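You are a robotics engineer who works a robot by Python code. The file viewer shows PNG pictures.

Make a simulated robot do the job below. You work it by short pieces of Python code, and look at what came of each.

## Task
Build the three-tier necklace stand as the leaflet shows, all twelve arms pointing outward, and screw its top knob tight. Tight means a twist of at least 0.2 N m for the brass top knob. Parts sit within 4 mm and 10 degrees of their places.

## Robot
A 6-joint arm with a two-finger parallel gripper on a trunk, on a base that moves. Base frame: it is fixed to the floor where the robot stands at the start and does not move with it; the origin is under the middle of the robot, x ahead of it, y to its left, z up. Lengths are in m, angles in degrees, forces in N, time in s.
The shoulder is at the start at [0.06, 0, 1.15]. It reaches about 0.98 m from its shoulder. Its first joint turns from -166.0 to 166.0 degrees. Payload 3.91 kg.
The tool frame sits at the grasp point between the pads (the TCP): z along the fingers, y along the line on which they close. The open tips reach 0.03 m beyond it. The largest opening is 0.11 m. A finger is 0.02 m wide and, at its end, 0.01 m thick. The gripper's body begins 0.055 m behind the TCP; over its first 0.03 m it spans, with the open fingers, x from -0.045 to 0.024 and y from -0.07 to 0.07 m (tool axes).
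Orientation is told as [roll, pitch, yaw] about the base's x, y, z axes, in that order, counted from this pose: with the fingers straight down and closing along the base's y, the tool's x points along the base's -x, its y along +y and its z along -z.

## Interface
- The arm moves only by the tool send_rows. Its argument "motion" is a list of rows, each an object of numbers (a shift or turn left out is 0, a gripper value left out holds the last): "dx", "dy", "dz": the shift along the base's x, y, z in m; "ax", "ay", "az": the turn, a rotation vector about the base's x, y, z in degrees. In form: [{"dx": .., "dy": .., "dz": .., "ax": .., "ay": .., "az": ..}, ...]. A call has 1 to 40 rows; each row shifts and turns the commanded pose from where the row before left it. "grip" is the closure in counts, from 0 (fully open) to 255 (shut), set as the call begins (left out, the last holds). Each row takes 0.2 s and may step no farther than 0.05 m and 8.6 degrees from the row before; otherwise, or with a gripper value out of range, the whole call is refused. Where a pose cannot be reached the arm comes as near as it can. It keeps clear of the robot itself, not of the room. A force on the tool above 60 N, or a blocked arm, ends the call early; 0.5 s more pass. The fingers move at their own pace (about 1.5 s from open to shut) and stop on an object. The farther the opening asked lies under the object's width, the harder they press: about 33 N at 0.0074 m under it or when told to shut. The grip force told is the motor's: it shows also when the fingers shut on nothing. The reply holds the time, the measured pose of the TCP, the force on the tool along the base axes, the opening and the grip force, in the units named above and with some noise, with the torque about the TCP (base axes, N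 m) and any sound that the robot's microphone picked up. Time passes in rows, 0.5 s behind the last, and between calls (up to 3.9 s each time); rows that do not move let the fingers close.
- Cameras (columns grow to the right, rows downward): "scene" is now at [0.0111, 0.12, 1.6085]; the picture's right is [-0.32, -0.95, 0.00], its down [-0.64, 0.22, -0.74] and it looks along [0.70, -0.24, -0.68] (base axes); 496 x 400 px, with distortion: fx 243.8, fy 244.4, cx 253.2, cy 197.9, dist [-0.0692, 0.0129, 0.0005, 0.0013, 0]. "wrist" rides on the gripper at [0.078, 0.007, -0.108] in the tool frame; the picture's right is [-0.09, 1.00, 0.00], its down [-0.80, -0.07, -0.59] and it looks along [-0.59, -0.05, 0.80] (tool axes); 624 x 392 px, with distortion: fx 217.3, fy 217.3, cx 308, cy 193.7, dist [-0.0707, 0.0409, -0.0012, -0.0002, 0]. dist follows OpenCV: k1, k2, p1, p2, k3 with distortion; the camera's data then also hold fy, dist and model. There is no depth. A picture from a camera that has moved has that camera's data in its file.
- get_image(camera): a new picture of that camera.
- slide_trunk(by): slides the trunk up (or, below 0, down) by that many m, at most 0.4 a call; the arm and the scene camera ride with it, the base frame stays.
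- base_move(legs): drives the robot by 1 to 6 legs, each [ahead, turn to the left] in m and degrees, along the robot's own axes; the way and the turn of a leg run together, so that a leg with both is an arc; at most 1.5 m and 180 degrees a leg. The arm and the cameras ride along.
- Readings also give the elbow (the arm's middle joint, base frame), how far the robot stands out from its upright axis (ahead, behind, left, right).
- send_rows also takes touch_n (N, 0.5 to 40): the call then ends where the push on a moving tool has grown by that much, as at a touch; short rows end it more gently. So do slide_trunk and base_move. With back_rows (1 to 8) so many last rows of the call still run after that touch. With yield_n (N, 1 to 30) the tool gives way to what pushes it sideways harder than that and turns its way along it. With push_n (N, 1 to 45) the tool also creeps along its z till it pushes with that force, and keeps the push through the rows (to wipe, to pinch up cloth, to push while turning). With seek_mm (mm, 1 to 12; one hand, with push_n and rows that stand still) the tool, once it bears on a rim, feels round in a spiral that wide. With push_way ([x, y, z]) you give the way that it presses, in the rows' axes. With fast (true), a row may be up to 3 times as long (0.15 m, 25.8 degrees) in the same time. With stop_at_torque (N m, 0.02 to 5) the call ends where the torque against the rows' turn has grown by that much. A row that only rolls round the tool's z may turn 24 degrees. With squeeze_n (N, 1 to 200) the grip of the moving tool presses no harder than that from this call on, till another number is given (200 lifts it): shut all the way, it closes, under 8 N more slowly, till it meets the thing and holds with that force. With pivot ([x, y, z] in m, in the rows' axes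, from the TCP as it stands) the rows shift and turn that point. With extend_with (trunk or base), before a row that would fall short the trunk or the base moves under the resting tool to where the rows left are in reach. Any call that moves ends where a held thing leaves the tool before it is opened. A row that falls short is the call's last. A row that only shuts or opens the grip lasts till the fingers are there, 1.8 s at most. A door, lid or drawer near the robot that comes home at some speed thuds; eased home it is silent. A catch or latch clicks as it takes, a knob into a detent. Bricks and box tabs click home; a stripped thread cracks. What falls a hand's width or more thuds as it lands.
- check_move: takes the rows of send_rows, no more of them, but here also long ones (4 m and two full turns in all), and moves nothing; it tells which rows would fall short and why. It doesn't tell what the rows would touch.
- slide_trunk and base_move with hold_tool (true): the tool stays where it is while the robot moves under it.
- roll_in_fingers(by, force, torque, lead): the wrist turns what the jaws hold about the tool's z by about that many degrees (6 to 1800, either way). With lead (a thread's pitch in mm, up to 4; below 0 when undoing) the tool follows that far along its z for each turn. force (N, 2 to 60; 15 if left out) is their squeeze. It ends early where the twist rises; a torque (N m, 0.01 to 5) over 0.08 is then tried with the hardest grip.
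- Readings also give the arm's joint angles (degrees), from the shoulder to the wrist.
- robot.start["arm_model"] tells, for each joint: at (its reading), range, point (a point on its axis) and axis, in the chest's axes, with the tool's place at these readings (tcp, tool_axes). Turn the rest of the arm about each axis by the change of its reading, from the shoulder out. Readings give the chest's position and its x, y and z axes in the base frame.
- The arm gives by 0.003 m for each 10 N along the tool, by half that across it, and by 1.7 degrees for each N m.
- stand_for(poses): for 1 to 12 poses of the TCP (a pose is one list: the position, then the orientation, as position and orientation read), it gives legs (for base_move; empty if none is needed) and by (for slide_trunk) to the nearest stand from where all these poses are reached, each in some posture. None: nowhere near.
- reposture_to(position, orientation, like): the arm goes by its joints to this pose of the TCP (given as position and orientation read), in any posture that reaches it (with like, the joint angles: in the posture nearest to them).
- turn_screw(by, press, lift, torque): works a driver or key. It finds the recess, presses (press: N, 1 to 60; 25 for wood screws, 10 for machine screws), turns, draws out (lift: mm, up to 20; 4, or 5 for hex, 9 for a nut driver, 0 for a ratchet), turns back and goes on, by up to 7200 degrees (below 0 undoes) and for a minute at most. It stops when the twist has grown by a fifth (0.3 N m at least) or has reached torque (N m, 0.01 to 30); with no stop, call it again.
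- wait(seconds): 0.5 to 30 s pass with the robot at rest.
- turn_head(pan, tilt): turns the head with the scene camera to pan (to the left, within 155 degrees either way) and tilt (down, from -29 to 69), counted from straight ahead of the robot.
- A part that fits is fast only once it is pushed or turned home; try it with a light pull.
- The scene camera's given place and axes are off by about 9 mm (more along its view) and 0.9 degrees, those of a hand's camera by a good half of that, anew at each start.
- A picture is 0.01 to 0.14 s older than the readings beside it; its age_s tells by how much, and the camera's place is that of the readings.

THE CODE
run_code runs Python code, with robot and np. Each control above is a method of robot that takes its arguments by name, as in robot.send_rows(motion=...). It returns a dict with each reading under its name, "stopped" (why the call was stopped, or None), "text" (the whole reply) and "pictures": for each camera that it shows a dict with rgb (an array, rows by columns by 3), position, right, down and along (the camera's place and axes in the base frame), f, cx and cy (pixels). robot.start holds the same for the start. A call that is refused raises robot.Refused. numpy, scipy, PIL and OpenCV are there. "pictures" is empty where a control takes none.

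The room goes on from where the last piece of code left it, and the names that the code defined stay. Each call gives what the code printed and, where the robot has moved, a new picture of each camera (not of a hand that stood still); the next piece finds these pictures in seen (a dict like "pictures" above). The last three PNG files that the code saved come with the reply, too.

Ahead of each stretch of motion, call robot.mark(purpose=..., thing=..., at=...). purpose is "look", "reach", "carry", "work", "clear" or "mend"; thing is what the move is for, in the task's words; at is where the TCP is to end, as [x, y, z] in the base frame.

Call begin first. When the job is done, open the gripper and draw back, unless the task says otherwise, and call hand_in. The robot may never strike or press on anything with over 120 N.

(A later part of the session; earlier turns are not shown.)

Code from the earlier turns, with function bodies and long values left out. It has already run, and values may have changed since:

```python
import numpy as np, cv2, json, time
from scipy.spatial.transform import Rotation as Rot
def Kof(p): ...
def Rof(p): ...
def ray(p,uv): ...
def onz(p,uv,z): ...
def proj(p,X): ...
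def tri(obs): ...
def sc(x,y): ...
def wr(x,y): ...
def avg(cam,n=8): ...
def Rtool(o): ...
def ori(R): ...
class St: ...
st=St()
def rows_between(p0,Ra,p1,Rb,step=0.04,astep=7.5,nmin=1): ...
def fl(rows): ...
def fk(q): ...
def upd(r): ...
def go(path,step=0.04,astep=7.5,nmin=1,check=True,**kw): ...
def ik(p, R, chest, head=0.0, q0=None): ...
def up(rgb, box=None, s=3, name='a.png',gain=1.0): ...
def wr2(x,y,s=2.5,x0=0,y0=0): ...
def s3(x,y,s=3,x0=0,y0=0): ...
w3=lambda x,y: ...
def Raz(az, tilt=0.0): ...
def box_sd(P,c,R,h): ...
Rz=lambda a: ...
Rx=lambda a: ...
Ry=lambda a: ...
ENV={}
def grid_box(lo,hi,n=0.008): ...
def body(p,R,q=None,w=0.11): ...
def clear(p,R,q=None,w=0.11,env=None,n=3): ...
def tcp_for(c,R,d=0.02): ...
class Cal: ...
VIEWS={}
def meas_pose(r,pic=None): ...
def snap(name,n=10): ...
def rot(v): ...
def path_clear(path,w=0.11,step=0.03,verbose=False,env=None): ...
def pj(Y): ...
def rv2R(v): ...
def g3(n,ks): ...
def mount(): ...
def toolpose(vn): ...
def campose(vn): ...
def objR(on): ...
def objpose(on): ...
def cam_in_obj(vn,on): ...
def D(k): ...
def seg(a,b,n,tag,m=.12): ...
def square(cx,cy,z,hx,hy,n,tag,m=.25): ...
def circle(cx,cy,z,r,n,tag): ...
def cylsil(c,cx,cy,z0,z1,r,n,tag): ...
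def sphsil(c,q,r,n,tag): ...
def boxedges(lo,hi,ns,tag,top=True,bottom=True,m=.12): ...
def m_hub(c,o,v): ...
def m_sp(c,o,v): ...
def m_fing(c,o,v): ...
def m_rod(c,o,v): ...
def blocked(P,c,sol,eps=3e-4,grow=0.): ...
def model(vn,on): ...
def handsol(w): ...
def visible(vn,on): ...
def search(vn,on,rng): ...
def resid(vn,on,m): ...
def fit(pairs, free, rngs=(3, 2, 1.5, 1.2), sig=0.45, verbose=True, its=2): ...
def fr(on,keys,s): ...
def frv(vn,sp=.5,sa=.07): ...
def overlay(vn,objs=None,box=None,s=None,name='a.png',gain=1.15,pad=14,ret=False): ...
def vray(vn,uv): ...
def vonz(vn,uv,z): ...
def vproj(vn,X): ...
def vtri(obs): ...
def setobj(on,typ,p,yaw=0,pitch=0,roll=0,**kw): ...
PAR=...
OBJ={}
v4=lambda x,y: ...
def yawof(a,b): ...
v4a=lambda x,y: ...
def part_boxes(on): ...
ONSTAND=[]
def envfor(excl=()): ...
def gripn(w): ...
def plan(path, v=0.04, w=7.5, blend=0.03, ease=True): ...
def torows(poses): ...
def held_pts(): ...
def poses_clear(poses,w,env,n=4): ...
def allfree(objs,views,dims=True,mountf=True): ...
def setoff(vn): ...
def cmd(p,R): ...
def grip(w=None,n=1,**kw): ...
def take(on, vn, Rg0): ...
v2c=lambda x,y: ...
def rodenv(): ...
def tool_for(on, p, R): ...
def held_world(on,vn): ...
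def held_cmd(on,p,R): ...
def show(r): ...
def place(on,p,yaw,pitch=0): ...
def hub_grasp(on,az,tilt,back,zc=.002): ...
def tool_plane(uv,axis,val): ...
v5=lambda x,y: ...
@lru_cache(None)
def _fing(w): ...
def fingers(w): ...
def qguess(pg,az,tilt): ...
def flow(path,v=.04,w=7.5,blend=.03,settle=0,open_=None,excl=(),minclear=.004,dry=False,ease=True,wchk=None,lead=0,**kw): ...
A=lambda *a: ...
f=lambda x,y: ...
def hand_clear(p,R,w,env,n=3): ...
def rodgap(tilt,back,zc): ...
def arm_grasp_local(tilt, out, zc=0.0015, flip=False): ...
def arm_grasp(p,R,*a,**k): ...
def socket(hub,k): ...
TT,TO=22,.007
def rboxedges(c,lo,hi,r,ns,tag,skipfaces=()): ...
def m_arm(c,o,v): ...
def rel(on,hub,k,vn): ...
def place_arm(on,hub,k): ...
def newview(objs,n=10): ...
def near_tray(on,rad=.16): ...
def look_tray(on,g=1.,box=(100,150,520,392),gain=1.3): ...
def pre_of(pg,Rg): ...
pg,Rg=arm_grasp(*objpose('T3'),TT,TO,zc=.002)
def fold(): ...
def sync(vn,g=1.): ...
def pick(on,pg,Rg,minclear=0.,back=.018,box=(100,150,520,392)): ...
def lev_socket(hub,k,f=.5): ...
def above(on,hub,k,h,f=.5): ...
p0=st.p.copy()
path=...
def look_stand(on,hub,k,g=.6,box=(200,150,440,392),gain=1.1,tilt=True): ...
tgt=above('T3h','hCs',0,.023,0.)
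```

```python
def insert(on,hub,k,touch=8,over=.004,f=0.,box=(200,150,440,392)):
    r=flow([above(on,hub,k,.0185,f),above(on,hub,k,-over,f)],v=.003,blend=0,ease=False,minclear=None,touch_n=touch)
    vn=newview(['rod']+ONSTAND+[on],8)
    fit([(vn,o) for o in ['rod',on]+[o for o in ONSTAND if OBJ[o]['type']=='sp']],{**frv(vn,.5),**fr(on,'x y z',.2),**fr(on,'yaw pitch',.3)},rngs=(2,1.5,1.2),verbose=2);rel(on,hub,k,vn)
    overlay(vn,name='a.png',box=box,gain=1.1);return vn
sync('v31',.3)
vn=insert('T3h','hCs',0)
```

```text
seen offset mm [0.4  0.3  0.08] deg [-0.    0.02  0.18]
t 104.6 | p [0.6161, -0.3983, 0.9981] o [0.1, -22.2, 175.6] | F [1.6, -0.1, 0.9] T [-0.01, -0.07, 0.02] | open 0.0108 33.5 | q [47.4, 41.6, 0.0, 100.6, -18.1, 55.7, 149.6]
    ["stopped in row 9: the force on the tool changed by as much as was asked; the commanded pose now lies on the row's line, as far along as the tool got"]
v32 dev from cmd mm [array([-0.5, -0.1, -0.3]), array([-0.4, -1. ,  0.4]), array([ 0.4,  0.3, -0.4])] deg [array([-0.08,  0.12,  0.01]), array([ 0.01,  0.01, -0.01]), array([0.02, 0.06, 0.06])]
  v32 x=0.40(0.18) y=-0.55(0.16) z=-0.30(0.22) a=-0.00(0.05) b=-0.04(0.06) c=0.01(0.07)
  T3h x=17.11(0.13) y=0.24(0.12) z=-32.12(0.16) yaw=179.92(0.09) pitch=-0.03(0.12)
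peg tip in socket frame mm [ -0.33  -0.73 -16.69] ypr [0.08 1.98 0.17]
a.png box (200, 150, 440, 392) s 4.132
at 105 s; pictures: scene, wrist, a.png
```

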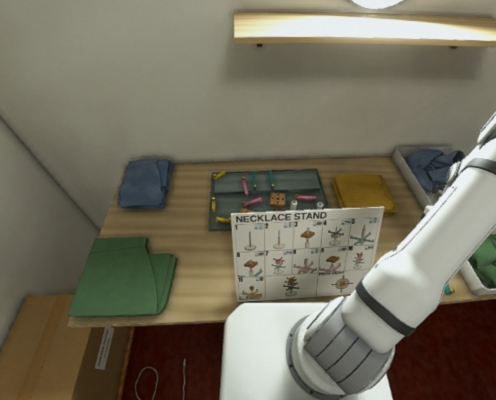

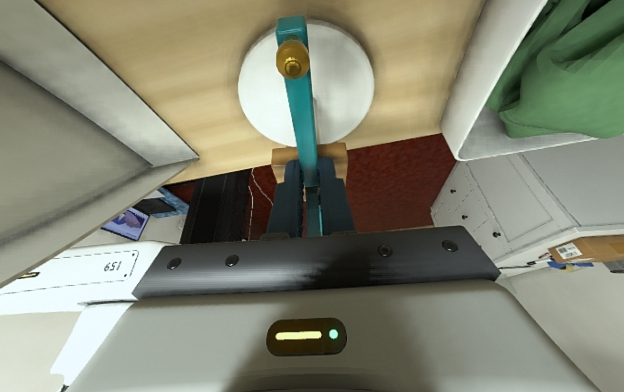

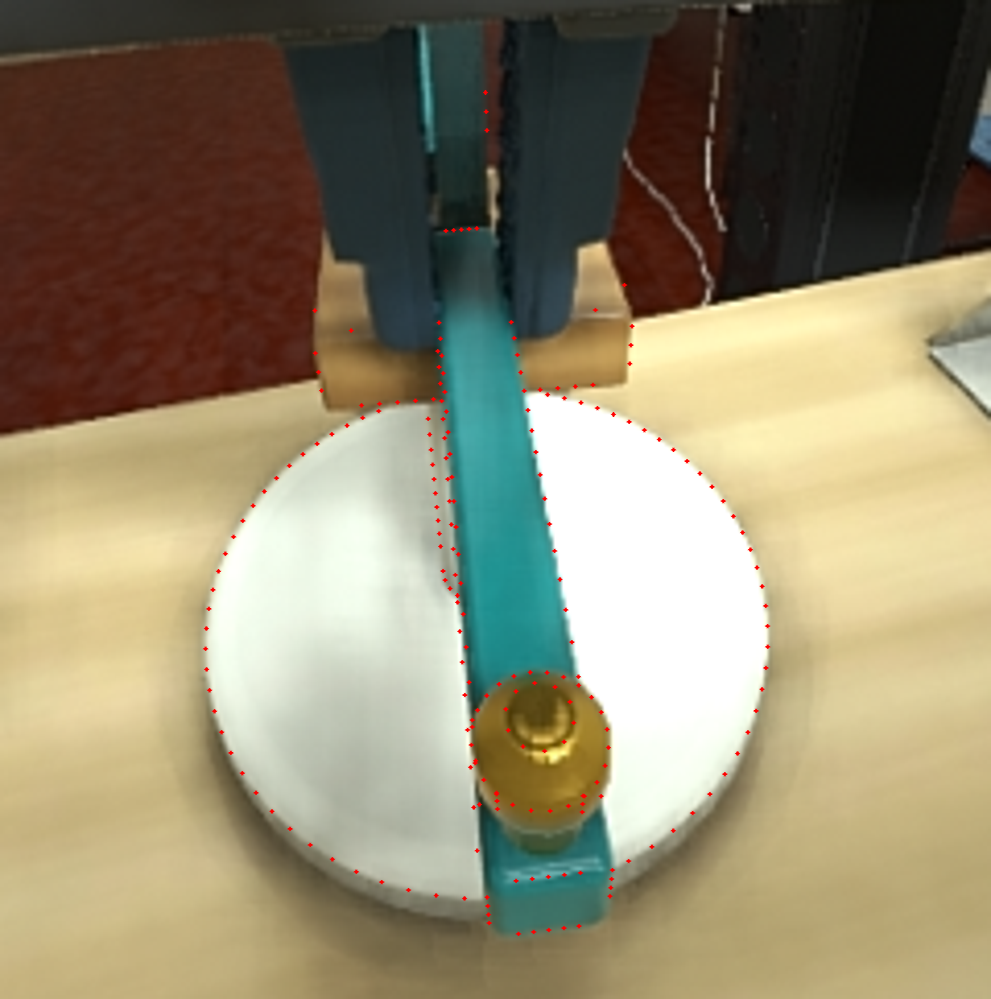

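```python
def release_arm(on,hub,k,w=.028,droop=4.5):
    h=on+'h';PAR[hub+'.pitch']=0.;PAR[hub+'.roll']=0.
    p,R=socket(hub,k);place(on,p+A(0,0,.0007),PAR[hub+'.yaw']+90*k,droop)
    r=grip(w);ps,Rs=meas_pose(r);st.p=.6*ps[0]+.4*ps[1];st.R=Rot.from_matrix(np.array(Rs)).mean().as_matrix()
PAR['hCs.x']=580.1;PAR['hCs.y']=-395.3;PAR['hCs.z']=965.5;PAR['T4s.pitch']=4.5;PAR['T4s.z']=966.2
robot.mark(purpose='clear',thing='teal arm',at=[.665,-.40,1.07])
release_arm('T3','hCs',0)
pg,Rg=arm_grasp(*objpose('T2'),TT,TO,zc=.0025)
path=[(st.p-st.R[:,2]*.03,st.R),(A(.67,-.395,1.075),Raz(-175,18)),(A(.77,-.30,1.09),Raz(-120,10)),(A(.90,-.06,1.04),Raz(-35,8)),(pre_of(pg,Rg),Rg)]
robot.mark(purpose='reach',thing='teal arm',at=pg.tolist())
r=flow(path,blend=.06,v=.045,w=8.4,settle=2,excl=['T3s','hCs'])
vn=look_tray('T2',.6)
```

```text
t 105.3 | p [0.6151, -0.3988, 0.9981] o [0.1, -22.2, 175.6] | F [-0.1, -0.2, 0.2] T [0.01, 0.0, -0.02] | open 0.0277 0.1 | q [47.4, 41.6, 0.0, 100.8, -18.2, 55.7, 149.6]
    ['mean force: [1.04, -0.06, 0.49]']
clear [(0.0133, ('hand', 'rod'), (0.619, -0.399, 1.009)), (0.0156, ('fing', 'rod'), (0.619, -0.399, 1.009)), (0.0288, ('fing', 'T2_0'), (0.992, 0.081, 0.934)), (0.0364, ('flange', 'rod'), (0.619, -0.399, 1.009))] 
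  rows 25 qmin [ -7.  31.   0.  89. -18.  16.   8.] qmax [ 47.  53.   0. 104.  -5.  61. 149.] max dq/row [3. 4. 0. 3. 2. 5. 7.]
t 110.8 | p [0.9922, 0.0803, 0.9339] o [-0.2, -21.9, 3.5] | F [0.2, -0.5, -0.6] T [-0.02, -0.04, 0.04] | open 0.0277 0.0 | q [-7.3, 53.3, 0.0, 88.7, -5.7, 16.3, 9.1]
    ['mean force: [0.33, 0.27, 0.12]']
v33 dev from cmd mm [array([ 0.6, -0.6, -0.5]), array([ 0.9, -0.4, -0.3]), array([ 1.6, -1.6, -1.1])] deg [array([-0.19,  0.07, -0.22]), array([-0.15,  0.14, -0.3 ]), array([-0.21,  0.19, -0.14])]
  v33 x=0.01(0.10) y=0.16(0.09) z=0.53(0.14) a=0.03(0.07) b=0.01(0.07) c=-0.03(0.05)
  stat {'v33:T1': (112, 0.48), 'v33:T2': (126, 0.49), 'v33:P1': (86, 0.35)}
seen offset mm [ 1.01 -0.7  -0.12] deg [-0.15  0.14 -0.25]
a.png box (100, 150, 520, 392) s 3.571
at 111 s; pictures: scene, wrist, a.png
```

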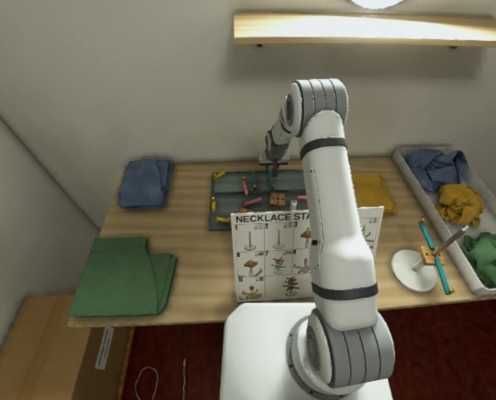

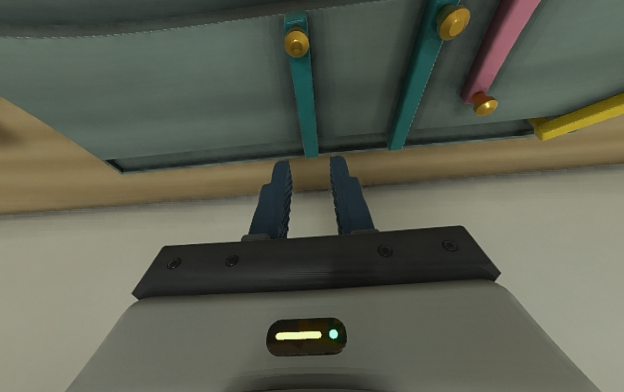

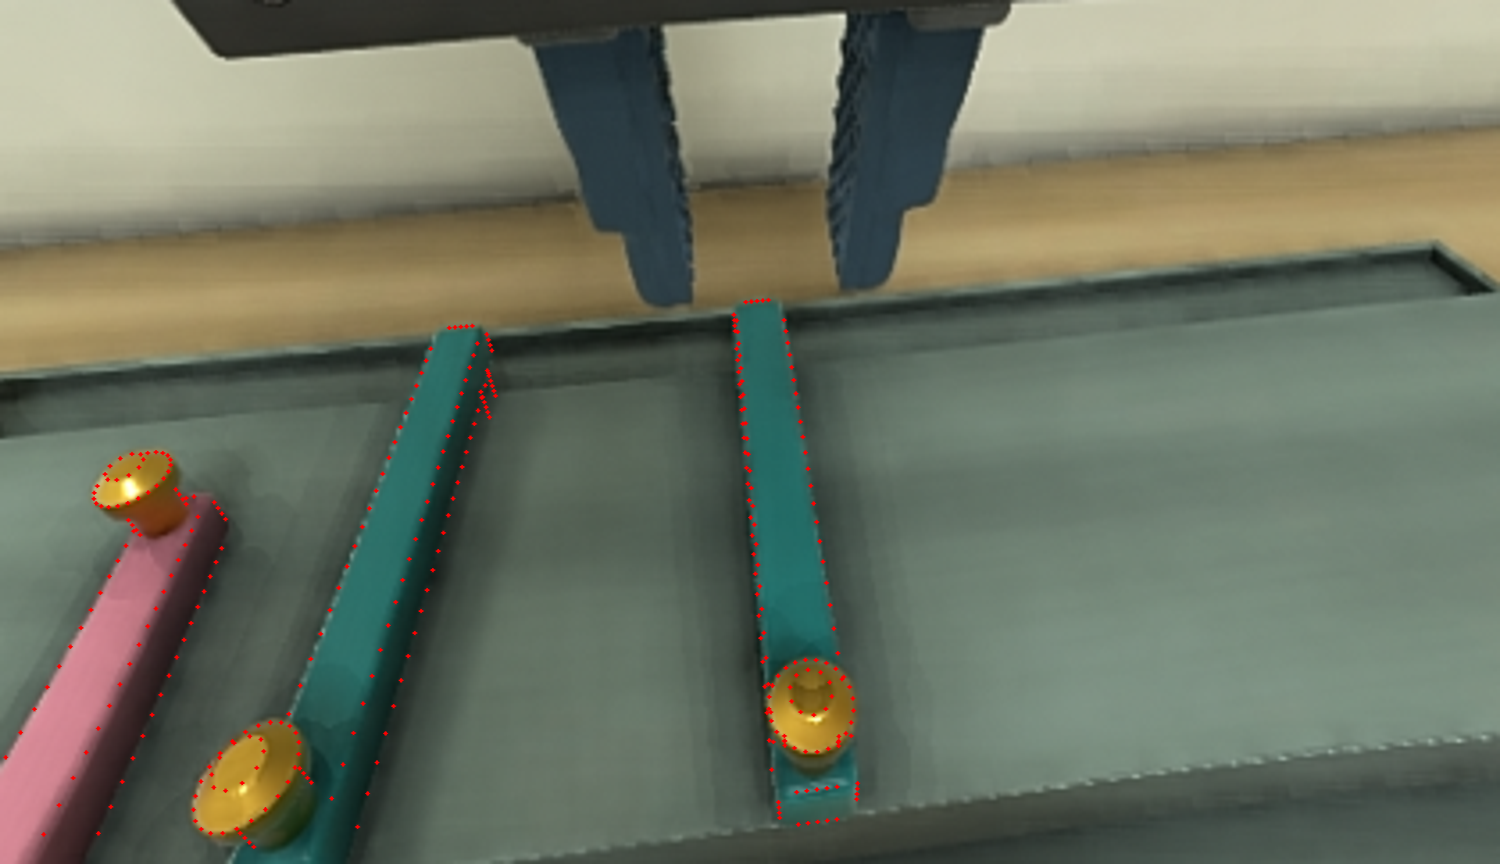

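```python
vn=pick('T2',pg,Rg)
assert vn and .009<st.last['opening']<.0125
tgt=above('T2h','hCs',3,.023,0.);print(tgt[0],ori(tgt[1]))
p0=st.p.copy()
path=[(p0+A(0,0,.06),Raz(3.6,20)),(A(.88,-.12,1.04),Raz(30,10)),(A(.72,-.40,1.09),Raz(70,14)),(A(.60,-.475,1.075),Raz(86,21)),tgt]
robot.mark(purpose='carry',thing='teal arm',at=(tgt[0]-A(0,0,.023)).tolist())
r=flow(path,blend=.06,v=.045,w=8.2,excl=['ridge'],settle=3)
def look_stand(on,hub,k,g=.7,box=(130,130,500,392),gain=1.1):
    vn=newview(['rod']+ONSTAND+([on] if on else []),12)
    use=['rod',hub]+[o for o in ONSTAND if OBJ[o]['type']=='sp']+([on] if on else [])
    free={**frv(vn,.5),**fr(hub,'x y',.5),**fr(hub,'z',.3),**fr(hub,'yaw',1.5),**fr(hub,'pitch roll',1.)}
    if on: free.update({**fr(on,'x y z',.25),**fr(on,'yaw pitch',.25)})
    fit([(vn,o) for o in use],free,rngs=(3,2,1.5,1.2));sync(vn,g)
    if on: rel(on,hub,k,vn)
    overlay(vn,name='a.png',box=box,gain=gain);return vn
vn=look_stand('T2h','hCs',3)
```

```text
clear [(0.0026, ('fing', 'ridge'), (1.002, 0.082, 0.898)), (0.0202, ('fing', 'floor'), (1.002, 0.082, 0.898)), (0.0275, ('fing', 'rimB'), (1.002, 0.082, 0.898)), (0.0424, ('fing', 'T1_0'), (1.002, 0.082, 0.898))] 
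  rows 5 qmin [-7. 54.  0. 85. -5. 15.  8.] qmax [-7. 58.  0. 89. -5. 16.  9.] max dq/row [0. 1. 0. 1. 0. 0. 0.]
t 112.9 | p [1.0013, 0.0821, 0.8973] o [-0.2, -21.8, 3.4] | F [0.5, -0.7, 0.8] T [0.0, 0.02, -0.02] | open 0.0277 0.0 | q [-7.3, 58.0, 0.0, 85.4, -6.2, 14.9, 9.6]
t 113.6 | p [1.0008, 0.0819, 0.8982] o [-0.2, -21.8, 3.4] | F [-0.1, -0.7, 0.3] T [0.03, -0.01, 0.03] | open 0.0106 33.0 | q [-7.3, 57.9, 0.0, 85.6, -6.2, 14.8, 9.7]
    ['mean force: [0.03, -0.11, -0.17]']
v34 dev from cmd mm [array([-1.2,  0.4, -0.3]), array([-1.1,  0. ,  0.9]), array([-0.3, -0.5,  0.1])] deg [array([-0.2 ,  0.17, -0.32]), array([-0.1 ,  0.14, -0.36]), array([-0.23,  0.29, -0.29])]
  v34 x=-0.20(0.08) y=-0.10(0.06) z=0.54(0.11) a=0.00(0.05) b=0.03(0.06) c=0.08(0.04)
seen offset mm [-1.1  -0.09  0.65] deg [-0.18  0.23 -0.24]
in hand [ 19.48   0.2  -34.63] [-179.76    0.22   -0.16]
  T2h x=18.80(0.27) y=-0.00(0.15) z=-34.43(0.24) yaw=-180.00(0.12) pitch=0.11(0.19)
  stat {'v34:T2h': (103, 0.47)}
a.png box (100, 150, 520, 392) s 3.571
[ 0.5771 -0.4339  1.023 ] [  0.     -21.871   85.5024]
clear [(0.007, ('held', 'hCs_0'), (0.577, -0.434, 1.023)), (0.01, ('held', 'rod'), (0.577, -0.434, 1.023)), (0.0125, ('held', 'floor'), (1.001, 0.081, 0.91)), (0.0126, ('hand', 'rod'), (0.577, -0.434, 1.023))] 
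  rows 20 qmin [  -7.   33.    0.   86.   -5.   16. -157.] qmax [ 64.  57.   0. 103.  17.  69.   8.] max dq/row [ 5.  5.  0.  6.  6.  5. 14.]
t 118.3 | p [0.5754, -0.4358, 1.0219] o [0.0, -21.7, 85.5] | F [-0.5, -0.5, 0.2] T [-0.01, -0.01, -0.02] | open 0.0106 33.4 | q [63.9, 41.1, 0.0, 96.5, 12.3, 61.9, -157.2]
    ['mean force: [0.29, 0.1, -0.03]']
v35 dev from cmd mm [array([-1.7, -1.9, -1.1]), array([-0.5, -1.2, -0.6]), array([ 0.2, -0.4, -1.3])] deg [array([-0.17,  0.01, -0.  ]), array([-0.14, -0.  ,  0.13]), array([-0.14, -0.07,  0.04])]
  v35 x=0.30(0.13) y=-0.52(0.20) z=-0.07(0.25) a=-0.03(0.06) b=0.04(0.04) c=-0.00(0.07)
  hCs x=580.02(0.26) y=-395.55(0.35) z=965.33(0.27) yaw=-4.02(0.85) pitch=-0.42(0.84) roll=0.89(0.76)
  T2h x=18.71(0.16) y=0.05(0.12) z=-34.24(0.18) yaw=-180.02(0.09) pitch=0.18(0.14)
  stat {'v35:rod': (64, 0.17), 'v35:hCs': (35, 0.43), 'v35:s1s': (13, 0.54), 'v35:T2h': (113, 0.73)}
seen offset mm [-0.52 -1.8  -1.11] deg [-0.18  0.02  0.05]
peg tip in socket frame mm [ 1.7  -0.53  6.53] ypr [-0.45 -1.01 -0.42]
a.png box (130, 130, 500, 392) s 3.817
at 118 s; pictures: scene, wrist, a.png
```

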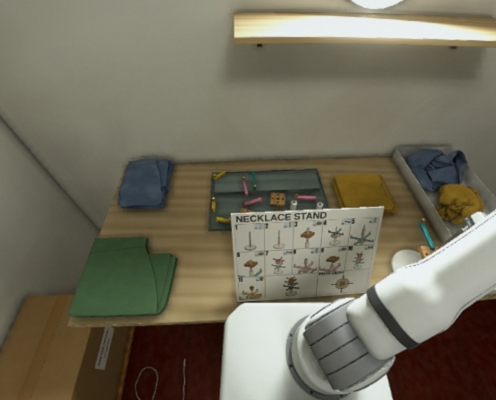

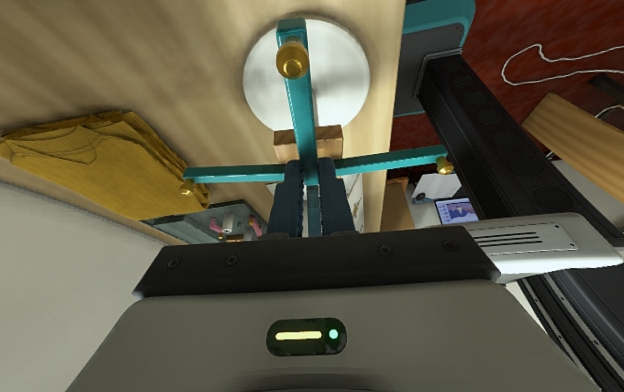

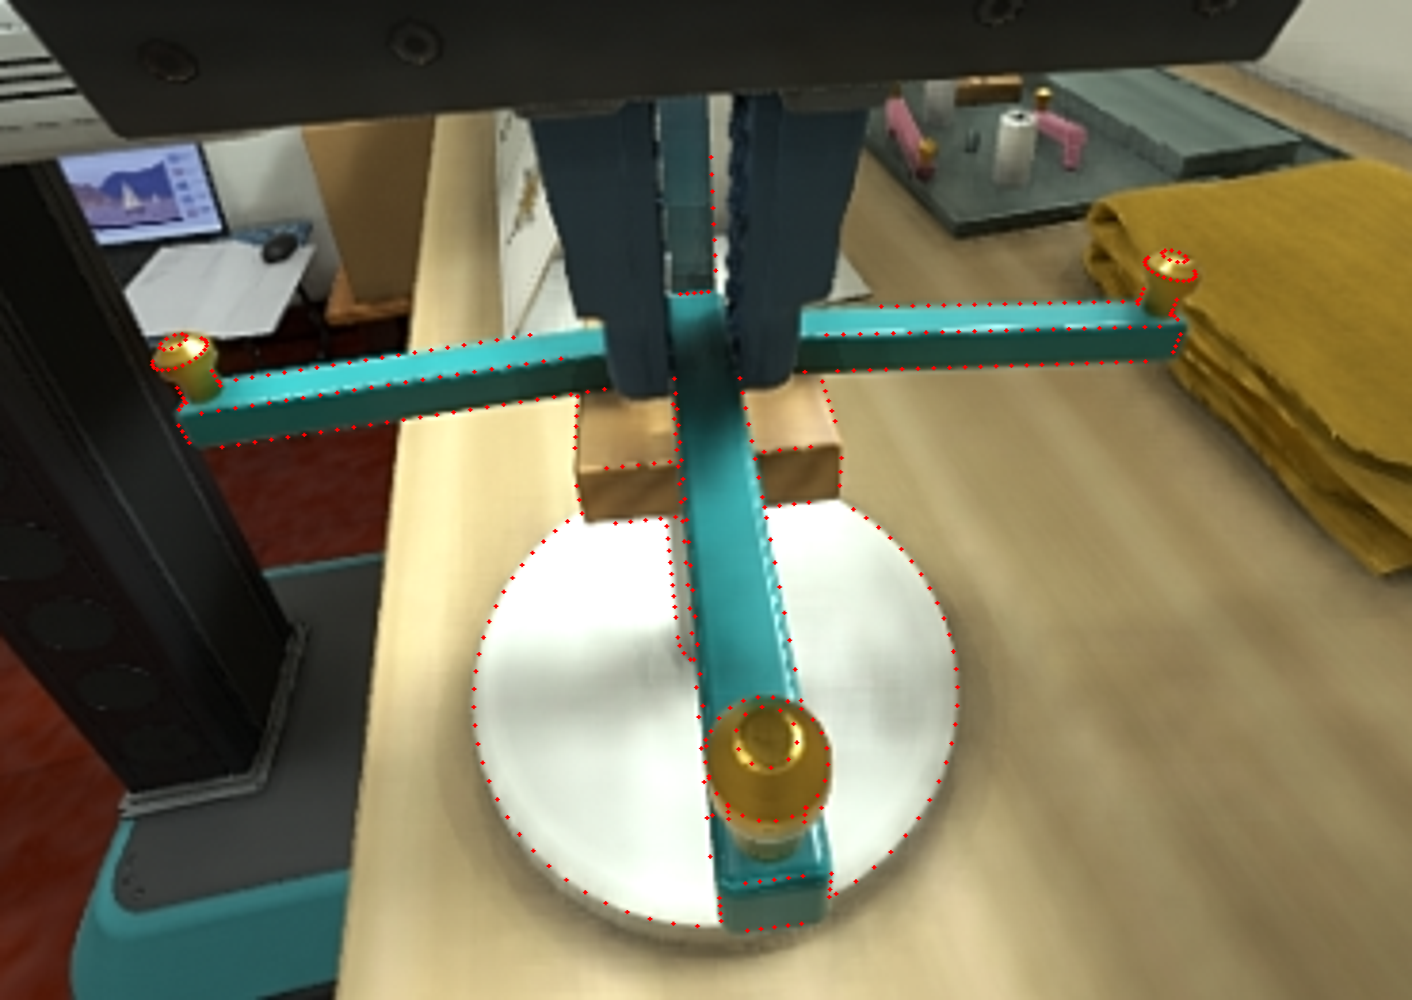

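```python
vn=insert('T2h','hCs',3)
```

```text
t 121.0 | p [0.5781, -0.4332, 0.9998] o [0.0, -21.7, 86.1] | F [-0.7, -0.2, 0.9] T [0.09, -0.01, 0.01] | open 0.0106 33.5 | q [63.7, 43.1, 0.0, 96.9, 12.6, 59.6, -158.0]
    ["stopped in row 10: the force on the tool changed by as much as was asked; the commanded pose now lies on the row's line, as far along as the tool got"]
v36 dev from cmd mm [array([ 0.7,  0.9, -0.4]), array([0.2, 1. , 0.5]), array([1., 1., 0.])] deg [array([-0.1 ,  0.01,  0.09]), array([-0.03, -0.08,  0.01]), array([-0.13,  0.07,  0.03])]
  v36 x=0.02(0.13) y=-0.46(0.18) z=-0.29(0.23) a=-0.02(0.06) b=0.02(0.05) c=0.00(0.07)
  T2h x=18.64(0.15) y=0.03(0.13) z=-34.15(0.15) yaw=-180.04(0.10) pitch=0.24(0.13)
peg tip in socket frame mm [ -0.13   0.54 -15.44] ypr [ 0.03 -0.94 -0.43]
a.png box (200, 150, 440, 392) s 4.132
at 121 s; pictures: scene, wrist, a.png
```

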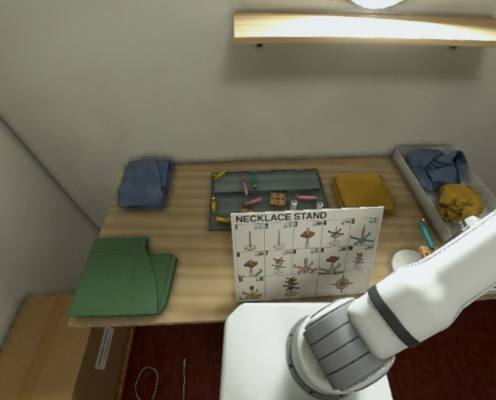

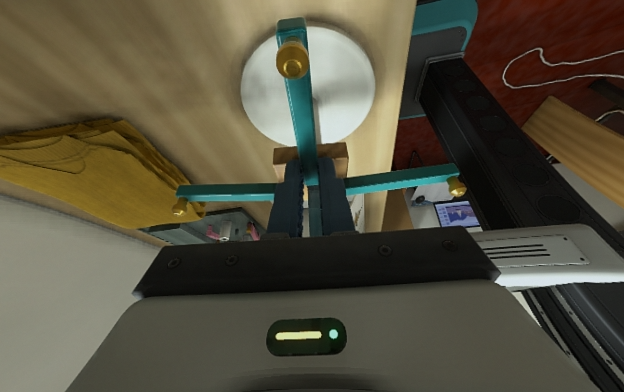

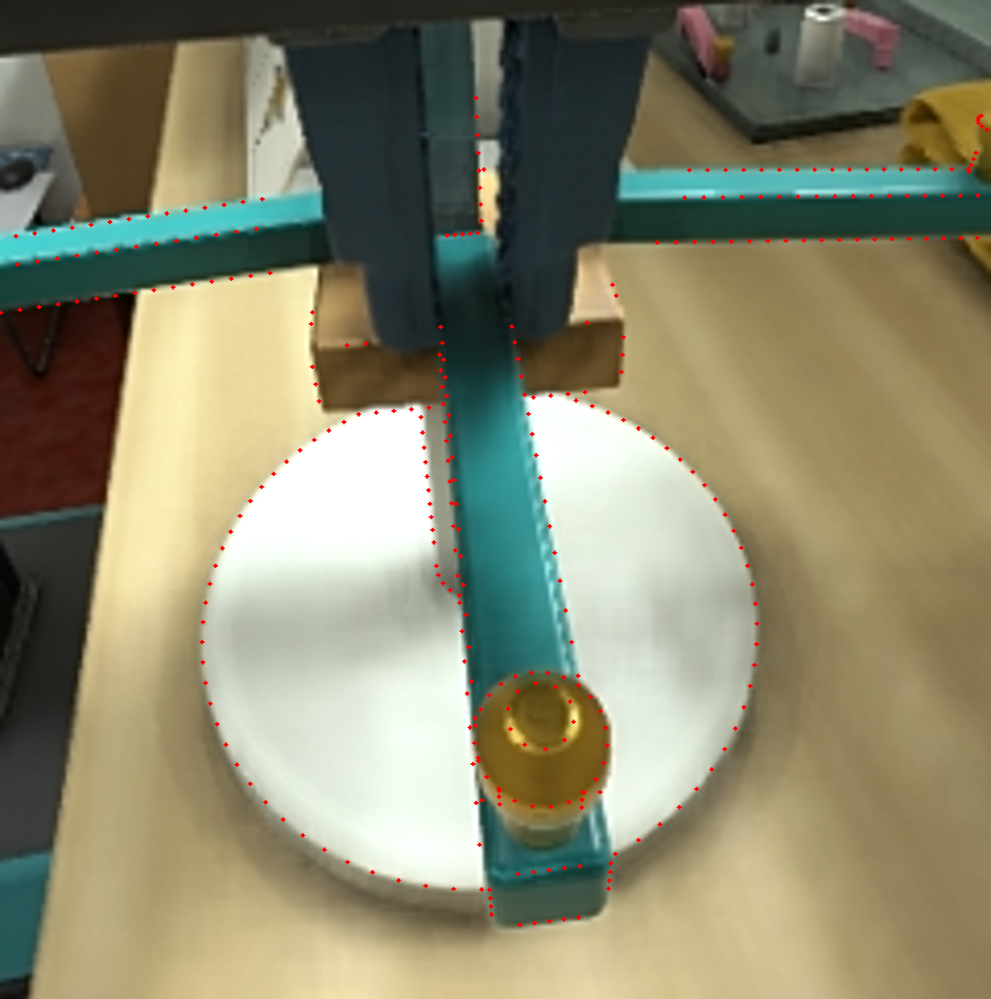

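```python
robot.mark(purpose='clear',thing='teal arm',at=[.60,-.475,1.075])
release_arm('T2','hCs',3)
pg,Rg=arm_grasp(*objpose('T1'),TT,TO,zc=.002)
path=[(st.p-st.R[:,2]*.03,st.R),(A(.60,-.475,1.075),Raz(85,20)),(A(.72,-.40,1.09),Raz(68,14)),(A(.90,-.02,1.04),Raz(25,10)),(pre_of(pg,Rg),Rg)]
robot.mark(purpose='reach',thing='teal arm',at=pg.tolist())
r=flow(path,blend=.06,v=.047,w=8.4,settle=2,excl=['T2s','hCs'])
vn=look_tray('T1',.7)
```

```text
t 121.9 | p [0.5782, -0.4332, 0.9996] o [0.0, -21.7, 86.1] | F [-0.7, -0.2, 0.2] T [0.01, -0.01, -0.02] | open 0.0278 0.1 | q [63.7, 43.2, 0.0, 96.9, 12.5, 59.6, -157.9]
    ['mean force: [0.01, 0.08, 0.35]']
clear [(0.0159, ('hand', 'rod'), (0.578, -0.437, 1.01)), (0.0186, ('fing', 'T3s_0'), (0.578, -0.437, 1.01)), (0.0187, ('fing', 'T4s_0'), (0.578, -0.437, 1.01)), (0.0189, ('fing', 'rod'), (0.578, -0.437, 1.01))] 
  rows 20 qmin [ -14.   31.    0.   87.  -13.   18. -158.] qmax [ 64.  54.   0. 106.  18.  68.  23.] max dq/row [ 5.  4.  0.  6.  8.  5. 14.]
t 126.7 | p [0.9874, 0.1566, 0.9352] o [0.0, -22.5, 3.5] | F [-0.4, 0.1, -1.2] T [0.01, 0.0, -0.01] | open 0.0278 0.0 | q [-14.4, 54.0, 0.0, 87.1, -14.1, 17.4, 23.8]
    ['mean force: [-0.08, 0.1, 0.06]']
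v37 dev from cmd mm [array([0.6, 2.2, 1.2]), array([-0. ,  1.4,  0.8]), array([0.3, 2.8, 0.8])] deg [array([ 0.03, -0.46, -0.  ]), array([ 0.05, -0.32, -0.22]), array([ 0.1 , -0.24, -0.02])]
  v37 x=-0.49(0.11) y=-0.46(0.07) z=-0.54(0.16) a=-0.05(0.06) b=-0.00(0.08) c=-0.13(0.03)
  stat {'v37:T1': (114, 0.42), 'v37:P1': (99, 0.36), 'v37:Y1': (139, 0.64)}
seen offset mm [-0.11  1.72  0.46] deg [ 0.01 -0.34 -0.21]
a.png box (100, 150, 520, 392) s 3.571
at 127 s; pictures: scene, wrist, a.png
```

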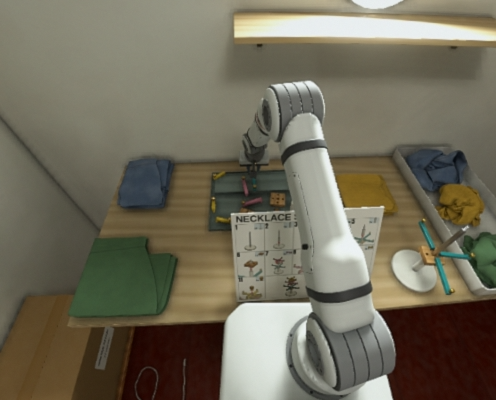

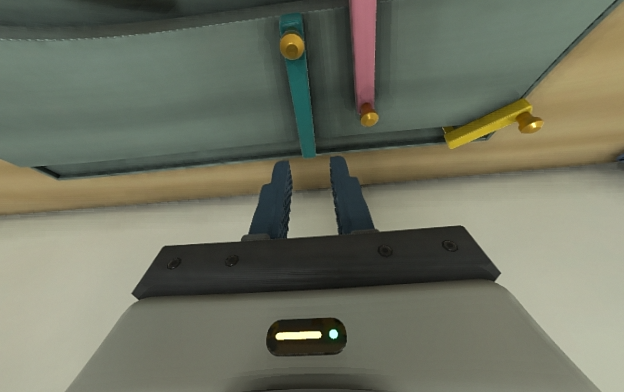

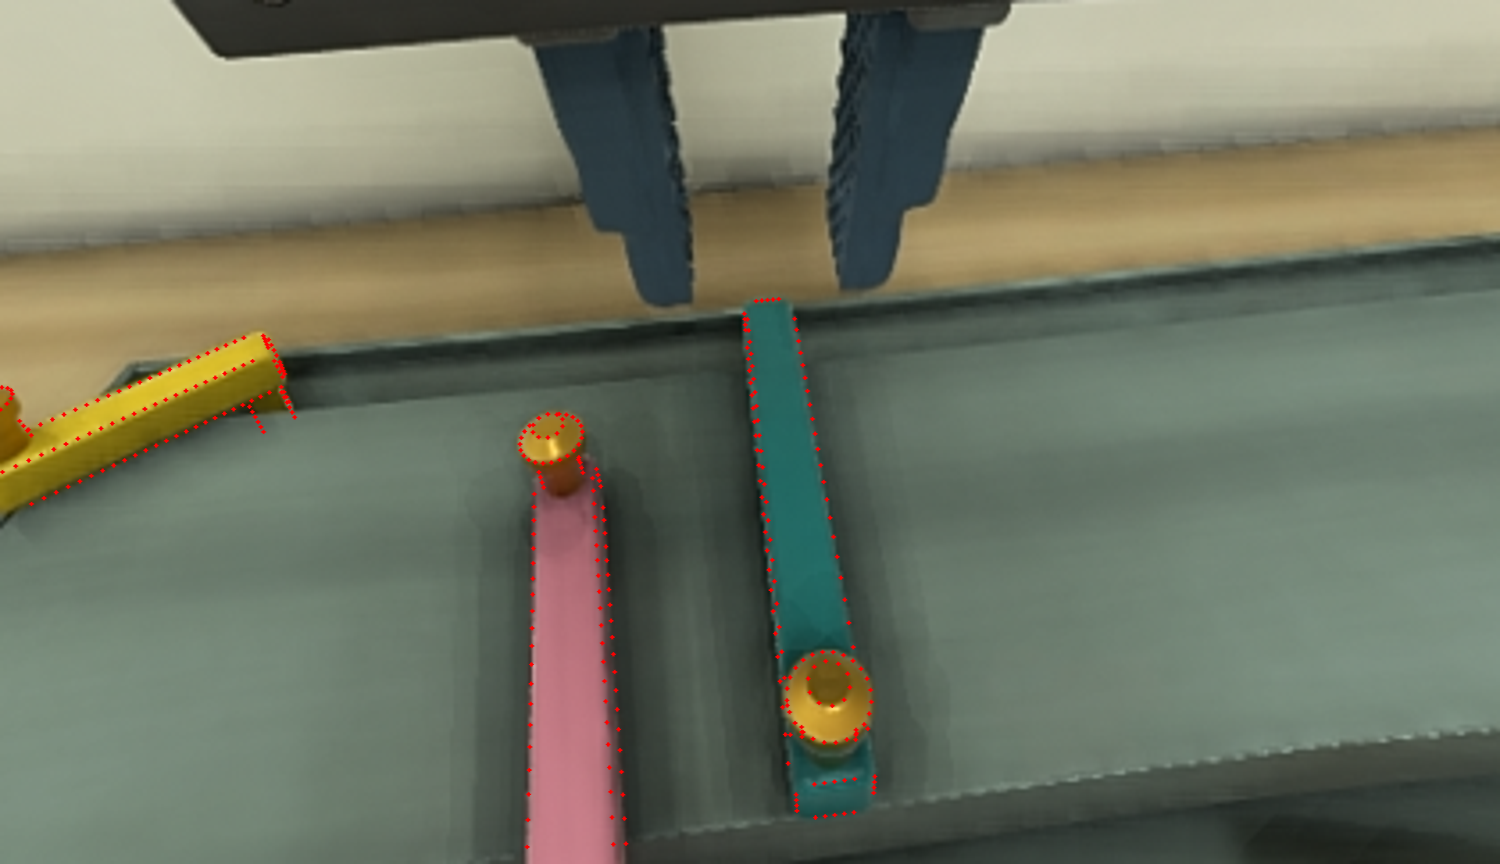

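```python
pg,Rg=arm_grasp(*objpose('T1'),20,.010,zc=.002)
vn=pick('T1',pg,Rg)
assert vn and .009<st.last['opening']<.0125
# leaflet right edge from close views
print('TR corner',vtri([('v28',(494,268)),('v23',(583,340))]),vtri([('v10',(531,226)),('v11',(557,320))]),vtri([('v7',(339,160)),('v10',(531,226))]))
PAR['hCs.roll']=2.;PAR['hCs.y']=-395.8;PAR['hCs.z']=965.7
tgt=above('T1h','hCs',1,.023,0.);print(tgt[0],ori(tgt[1]))
p0=st.p.copy()
path=[(p0+A(0,0,.06),Raz(3.6,18)),(A(.88,-.10,1.05),Raz(-25,8)),(A(.75,-.31,1.135),Raz(-70,10)),(A(.595,-.335,1.125),Raz(-94,17)),tgt]
flow(path,blend=.05,v=.045,w=8.2,excl=['ridge'],dry=True)
poses=plan(path,.045,8.2,.05);poses_clear(poses+[above('T1h','hCs',1,0,0.)],.011,{k:ENV[k] for k in ('leaflet','strutR','shelf')});
```

```text
clear [(0.0021, ('fing', 'ridge'), (0.995, 0.155, 0.898)), (0.0143, ('fing', 'P1_2'), (0.995, 0.155, 0.898)), (0.016, ('fing', 'P1_3'), (0.994, 0.155, 0.902)), (0.0197, ('fing', 'floor'), (0.995, 0.155, 0.898))] 
  rows 5 qmin [-14.  55.   0.  82. -13.  18.  20.] qmax [-14.  59.   0.  87. -11.  19.  23.] max dq/row [0. 1. 0. 1. 1. 1. 1.]
t 128.8 | p [0.9953, 0.1542, 0.8981] o [0.1, -20.0, 3.7] | F [0.5, -0.6, 0.4] T [0.01, -0.01, -0.03] | open 0.0278 0.1 | q [-13.9, 59.1, 0.0, 82.3, -10.3, 19.1, 19.4]
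t 129.5 | p [0.9955, 0.1542, 0.8978] o [0.2, -20.0, 3.8] | F [-0.3, -0.3, -0.3] T [-0.01, -0.02, -0.02] | open 0.0107 33.3 | q [-13.9, 59.2, 0.0, 82.2, -10.3, 19.1, 19.4]
    ['mean force: [0.07, -0.2, -0.24]']
v38 dev from cmd mm [array([ 0.3, -0.7, -0.3]), array([ 0.3, -0.1,  0.1]), array([ 0.9,  0.3, -0.2])] deg [array([0.18, 0.06, 0.37]), array([ 0.14, -0.  ,  0.19]), array([-0.01,  0.11,  0.28])]
  v38 x=0.16(0.07) y=-0.11(0.05) z=-0.11(0.13) a=0.05(0.05) b=-0.05(0.06) c=-0.14(0.03)
seen offset mm [ 0.62 -0.37 -0.23] deg [0.15 0.   0.14]
in hand [ 19.69   0.27 -33.36] [179.86   0.04   0.15]
  T1h x=19.48(0.23) y=0.08(0.16) z=-33.55(0.24) yaw=179.68(0.11) pitch=-0.27(0.18)
  stat {'v38:T1h': (109, 0.39)}
a.png box (100, 150, 520, 392) s 3.571
TR corner (array([ 0.6533, -0.2083,  1.105 ]), [array([-1. ,  0.7]), array([ 1.8, -0.7])]) (array([ 0.6492, -0.2106,  1.1029]), [array([-0.3,  0. ]), array([0.3, 0.1])]) (array([ 0.6592, -0.2014,  1.1046]), [array([-0.6, -0.5]), array([1.9, 1. ])])
[ 0.5826 -0.3563  1.0229] [ -0.0016 -20.3123 -93.6934]
clear [(0.0069, ('held', 'hCs_0'), (0.583, -0.356, 1.023)), (0.0089, ('held', 'rod'), (0.583, -0.356, 1.023)), (0.0105, ('hand', 'rod'), (0.583, -0.356, 1.023)), (0.0124, ('held', 'floor'), (0.996, 0.155, 0.909))] 
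  rows 21 qmin [-14.  13.   0.  82. -54.  18.  16.] qmax [ 47.  58.   0. 131.  -4.  42.  97.] max dq/row [ 4.  5.  0.  6. 13.  7. 13.]
clear [(0.0162, ('cam', 'leaflet'), (0.583, -0.356, 1.0)), (0.0351, ('held', 'leaflet'), (0.702, -0.317, 1.131)), (0.07, ('fore', 'shelf'), (0.897, -0.062, 1.036)), (0.0772, ('wrist', 'leaflet'), (0.583, -0.356, 1.0))] 
  rows 22 qmin [-14.  13.   0.  82. -63.  16.  16.] qmax [ 47.  58.   0. 131.  -4.  42. 107.] max dq/row [ 4.  5.  0.  6. 13.  7. 13.]
at 130 s; pictures: scene, wrist, a.png
```

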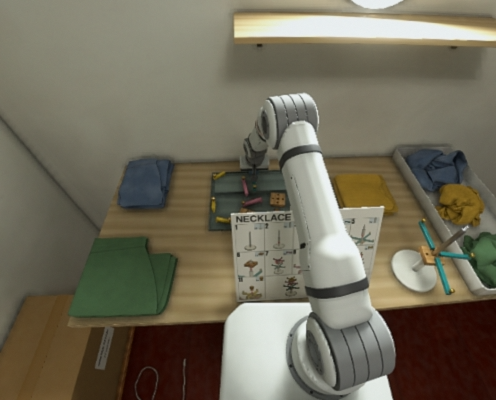

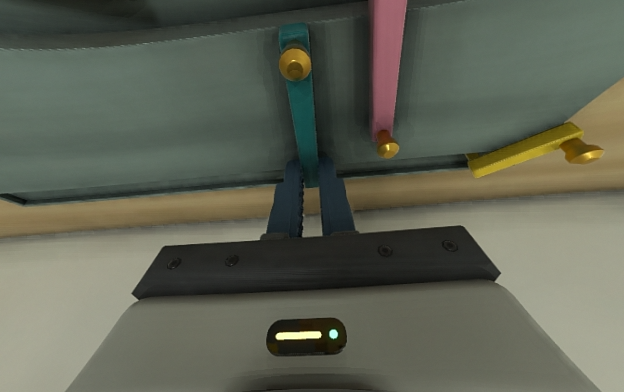

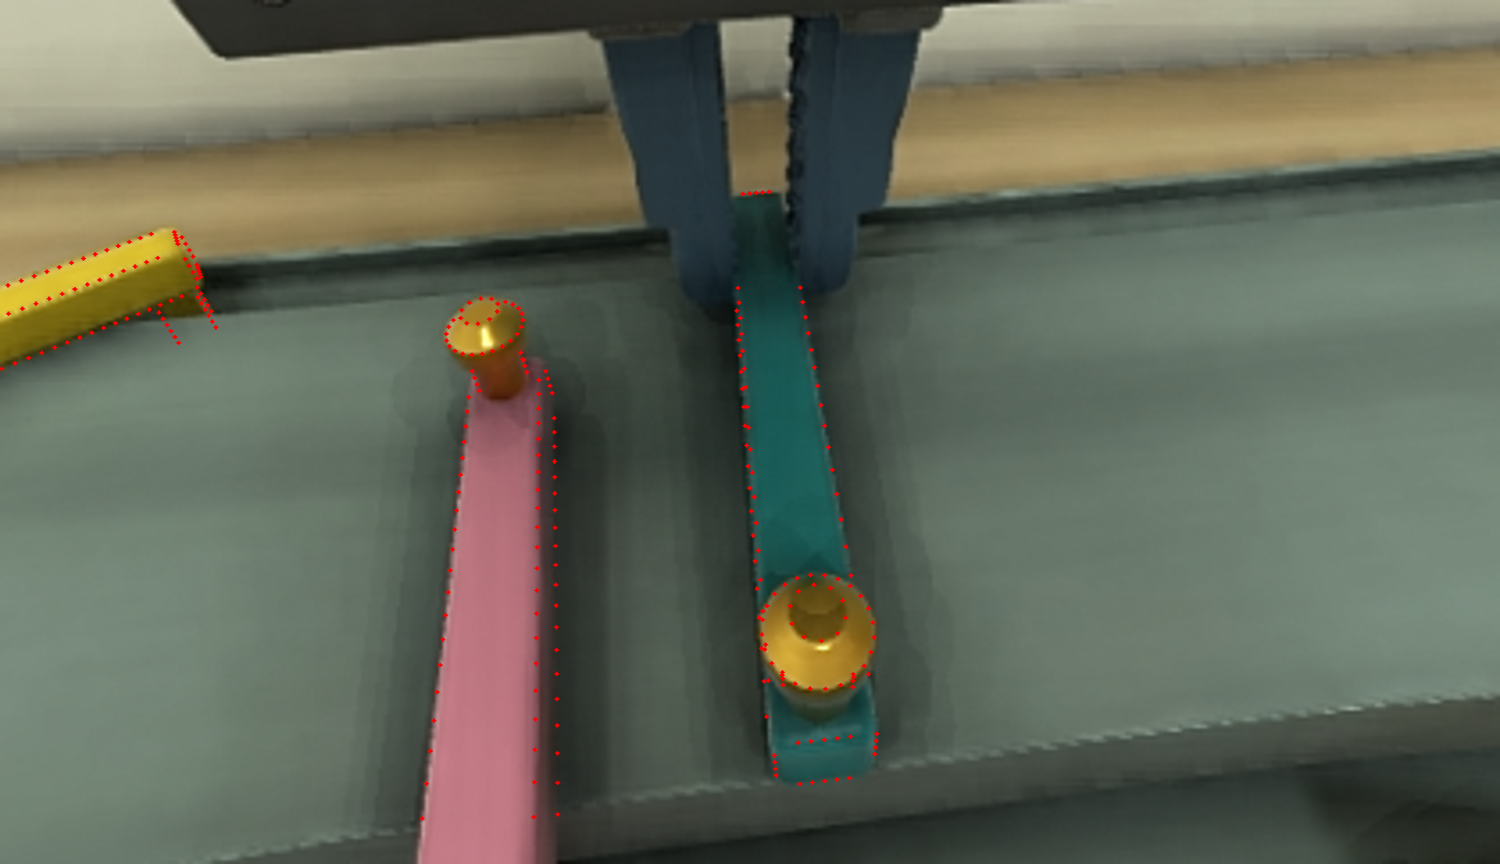

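```python
robot.mark(purpose='carry',thing='teal arm',at=(tgt[0]-A(0,0,.023)).tolist())
path[-1]=(tgt[0]+A(0,.0008,0),tgt[1])
r=flow(path,blend=.05,v=.045,w=8.2,excl=['ridge'],settle=3)
vn=look_stand('T1h','hCs',1)
```

```text
clear [(0.0068, ('held', 'hCs_0'), (0.583, -0.355, 1.023)), (0.0097, ('held', 'rod'), (0.583, -0.355, 1.023)), (0.0113, ('hand', 'rod'), (0.583, -0.355, 1.023)), (0.0124, ('held', 'floor'), (0.996, 0.155, 0.909))] 
  rows 21 qmin [-14.  13.   0.  82. -54.  18.  16.] qmax [ 47.  58.   0. 131.  -4.  42.  97.] max dq/row [ 4.  5.  0.  6. 13.  7. 13.]
t 134.4 | p [0.5823, -0.3576, 1.0229] o [0.1, -20.1, -93.8] | F [0.4, 0.2, 0.5] T [0.0, 0.02, -0.01] | open 0.0106 33.7 | q [47.1, 24.2, 0.0, 130.4, -52.9, 18.2, 96.4]
    ['mean force: [0.18, 0.15, -0.7]']
v39 dev from cmd mm [array([-0.3, -2.1,  0. ]), array([-0.1, -1.4, -0.1]), array([ 0.4, -1.2, -0.1])] deg [array([ 0.21, -0.11, -0.07]), array([ 0.19, -0.13, -0.11]), array([ 0.29, -0.13, -0.04])]
  v39 x=0.00(0.13) y=0.20(0.20) z=-0.72(0.25) a=0.04(0.06) b=0.01(0.04) c=-0.00(0.07)
  hCs x=580.16(0.27) y=-395.62(0.38) z=965.60(0.28) yaw=-4.05(0.87) pitch=-0.00(0.86) roll=1.15(0.80)
  T1h x=19.66(0.15) y=0.13(0.13) z=-33.48(0.18) yaw=179.86(0.09) pitch=-0.14(0.13)
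  stat {'v39:rod': (65, 0.17), 'v39:hCs': (33, 0.47), 'v39:s1s': (13, 0.34), 'v39:T1h': (108, 0.56)}
seen offset mm [-0.05 -1.48 -0.75] deg [ 0.27 -0.11 -0.07]
peg tip in socket frame mm [-0.73  0.04  6.64] ypr [ 0.14  1.01 -0.08]
a.png box (130, 130, 500, 392) s 3.817
at 134 s; pictures: scene, wrist, a.png
```

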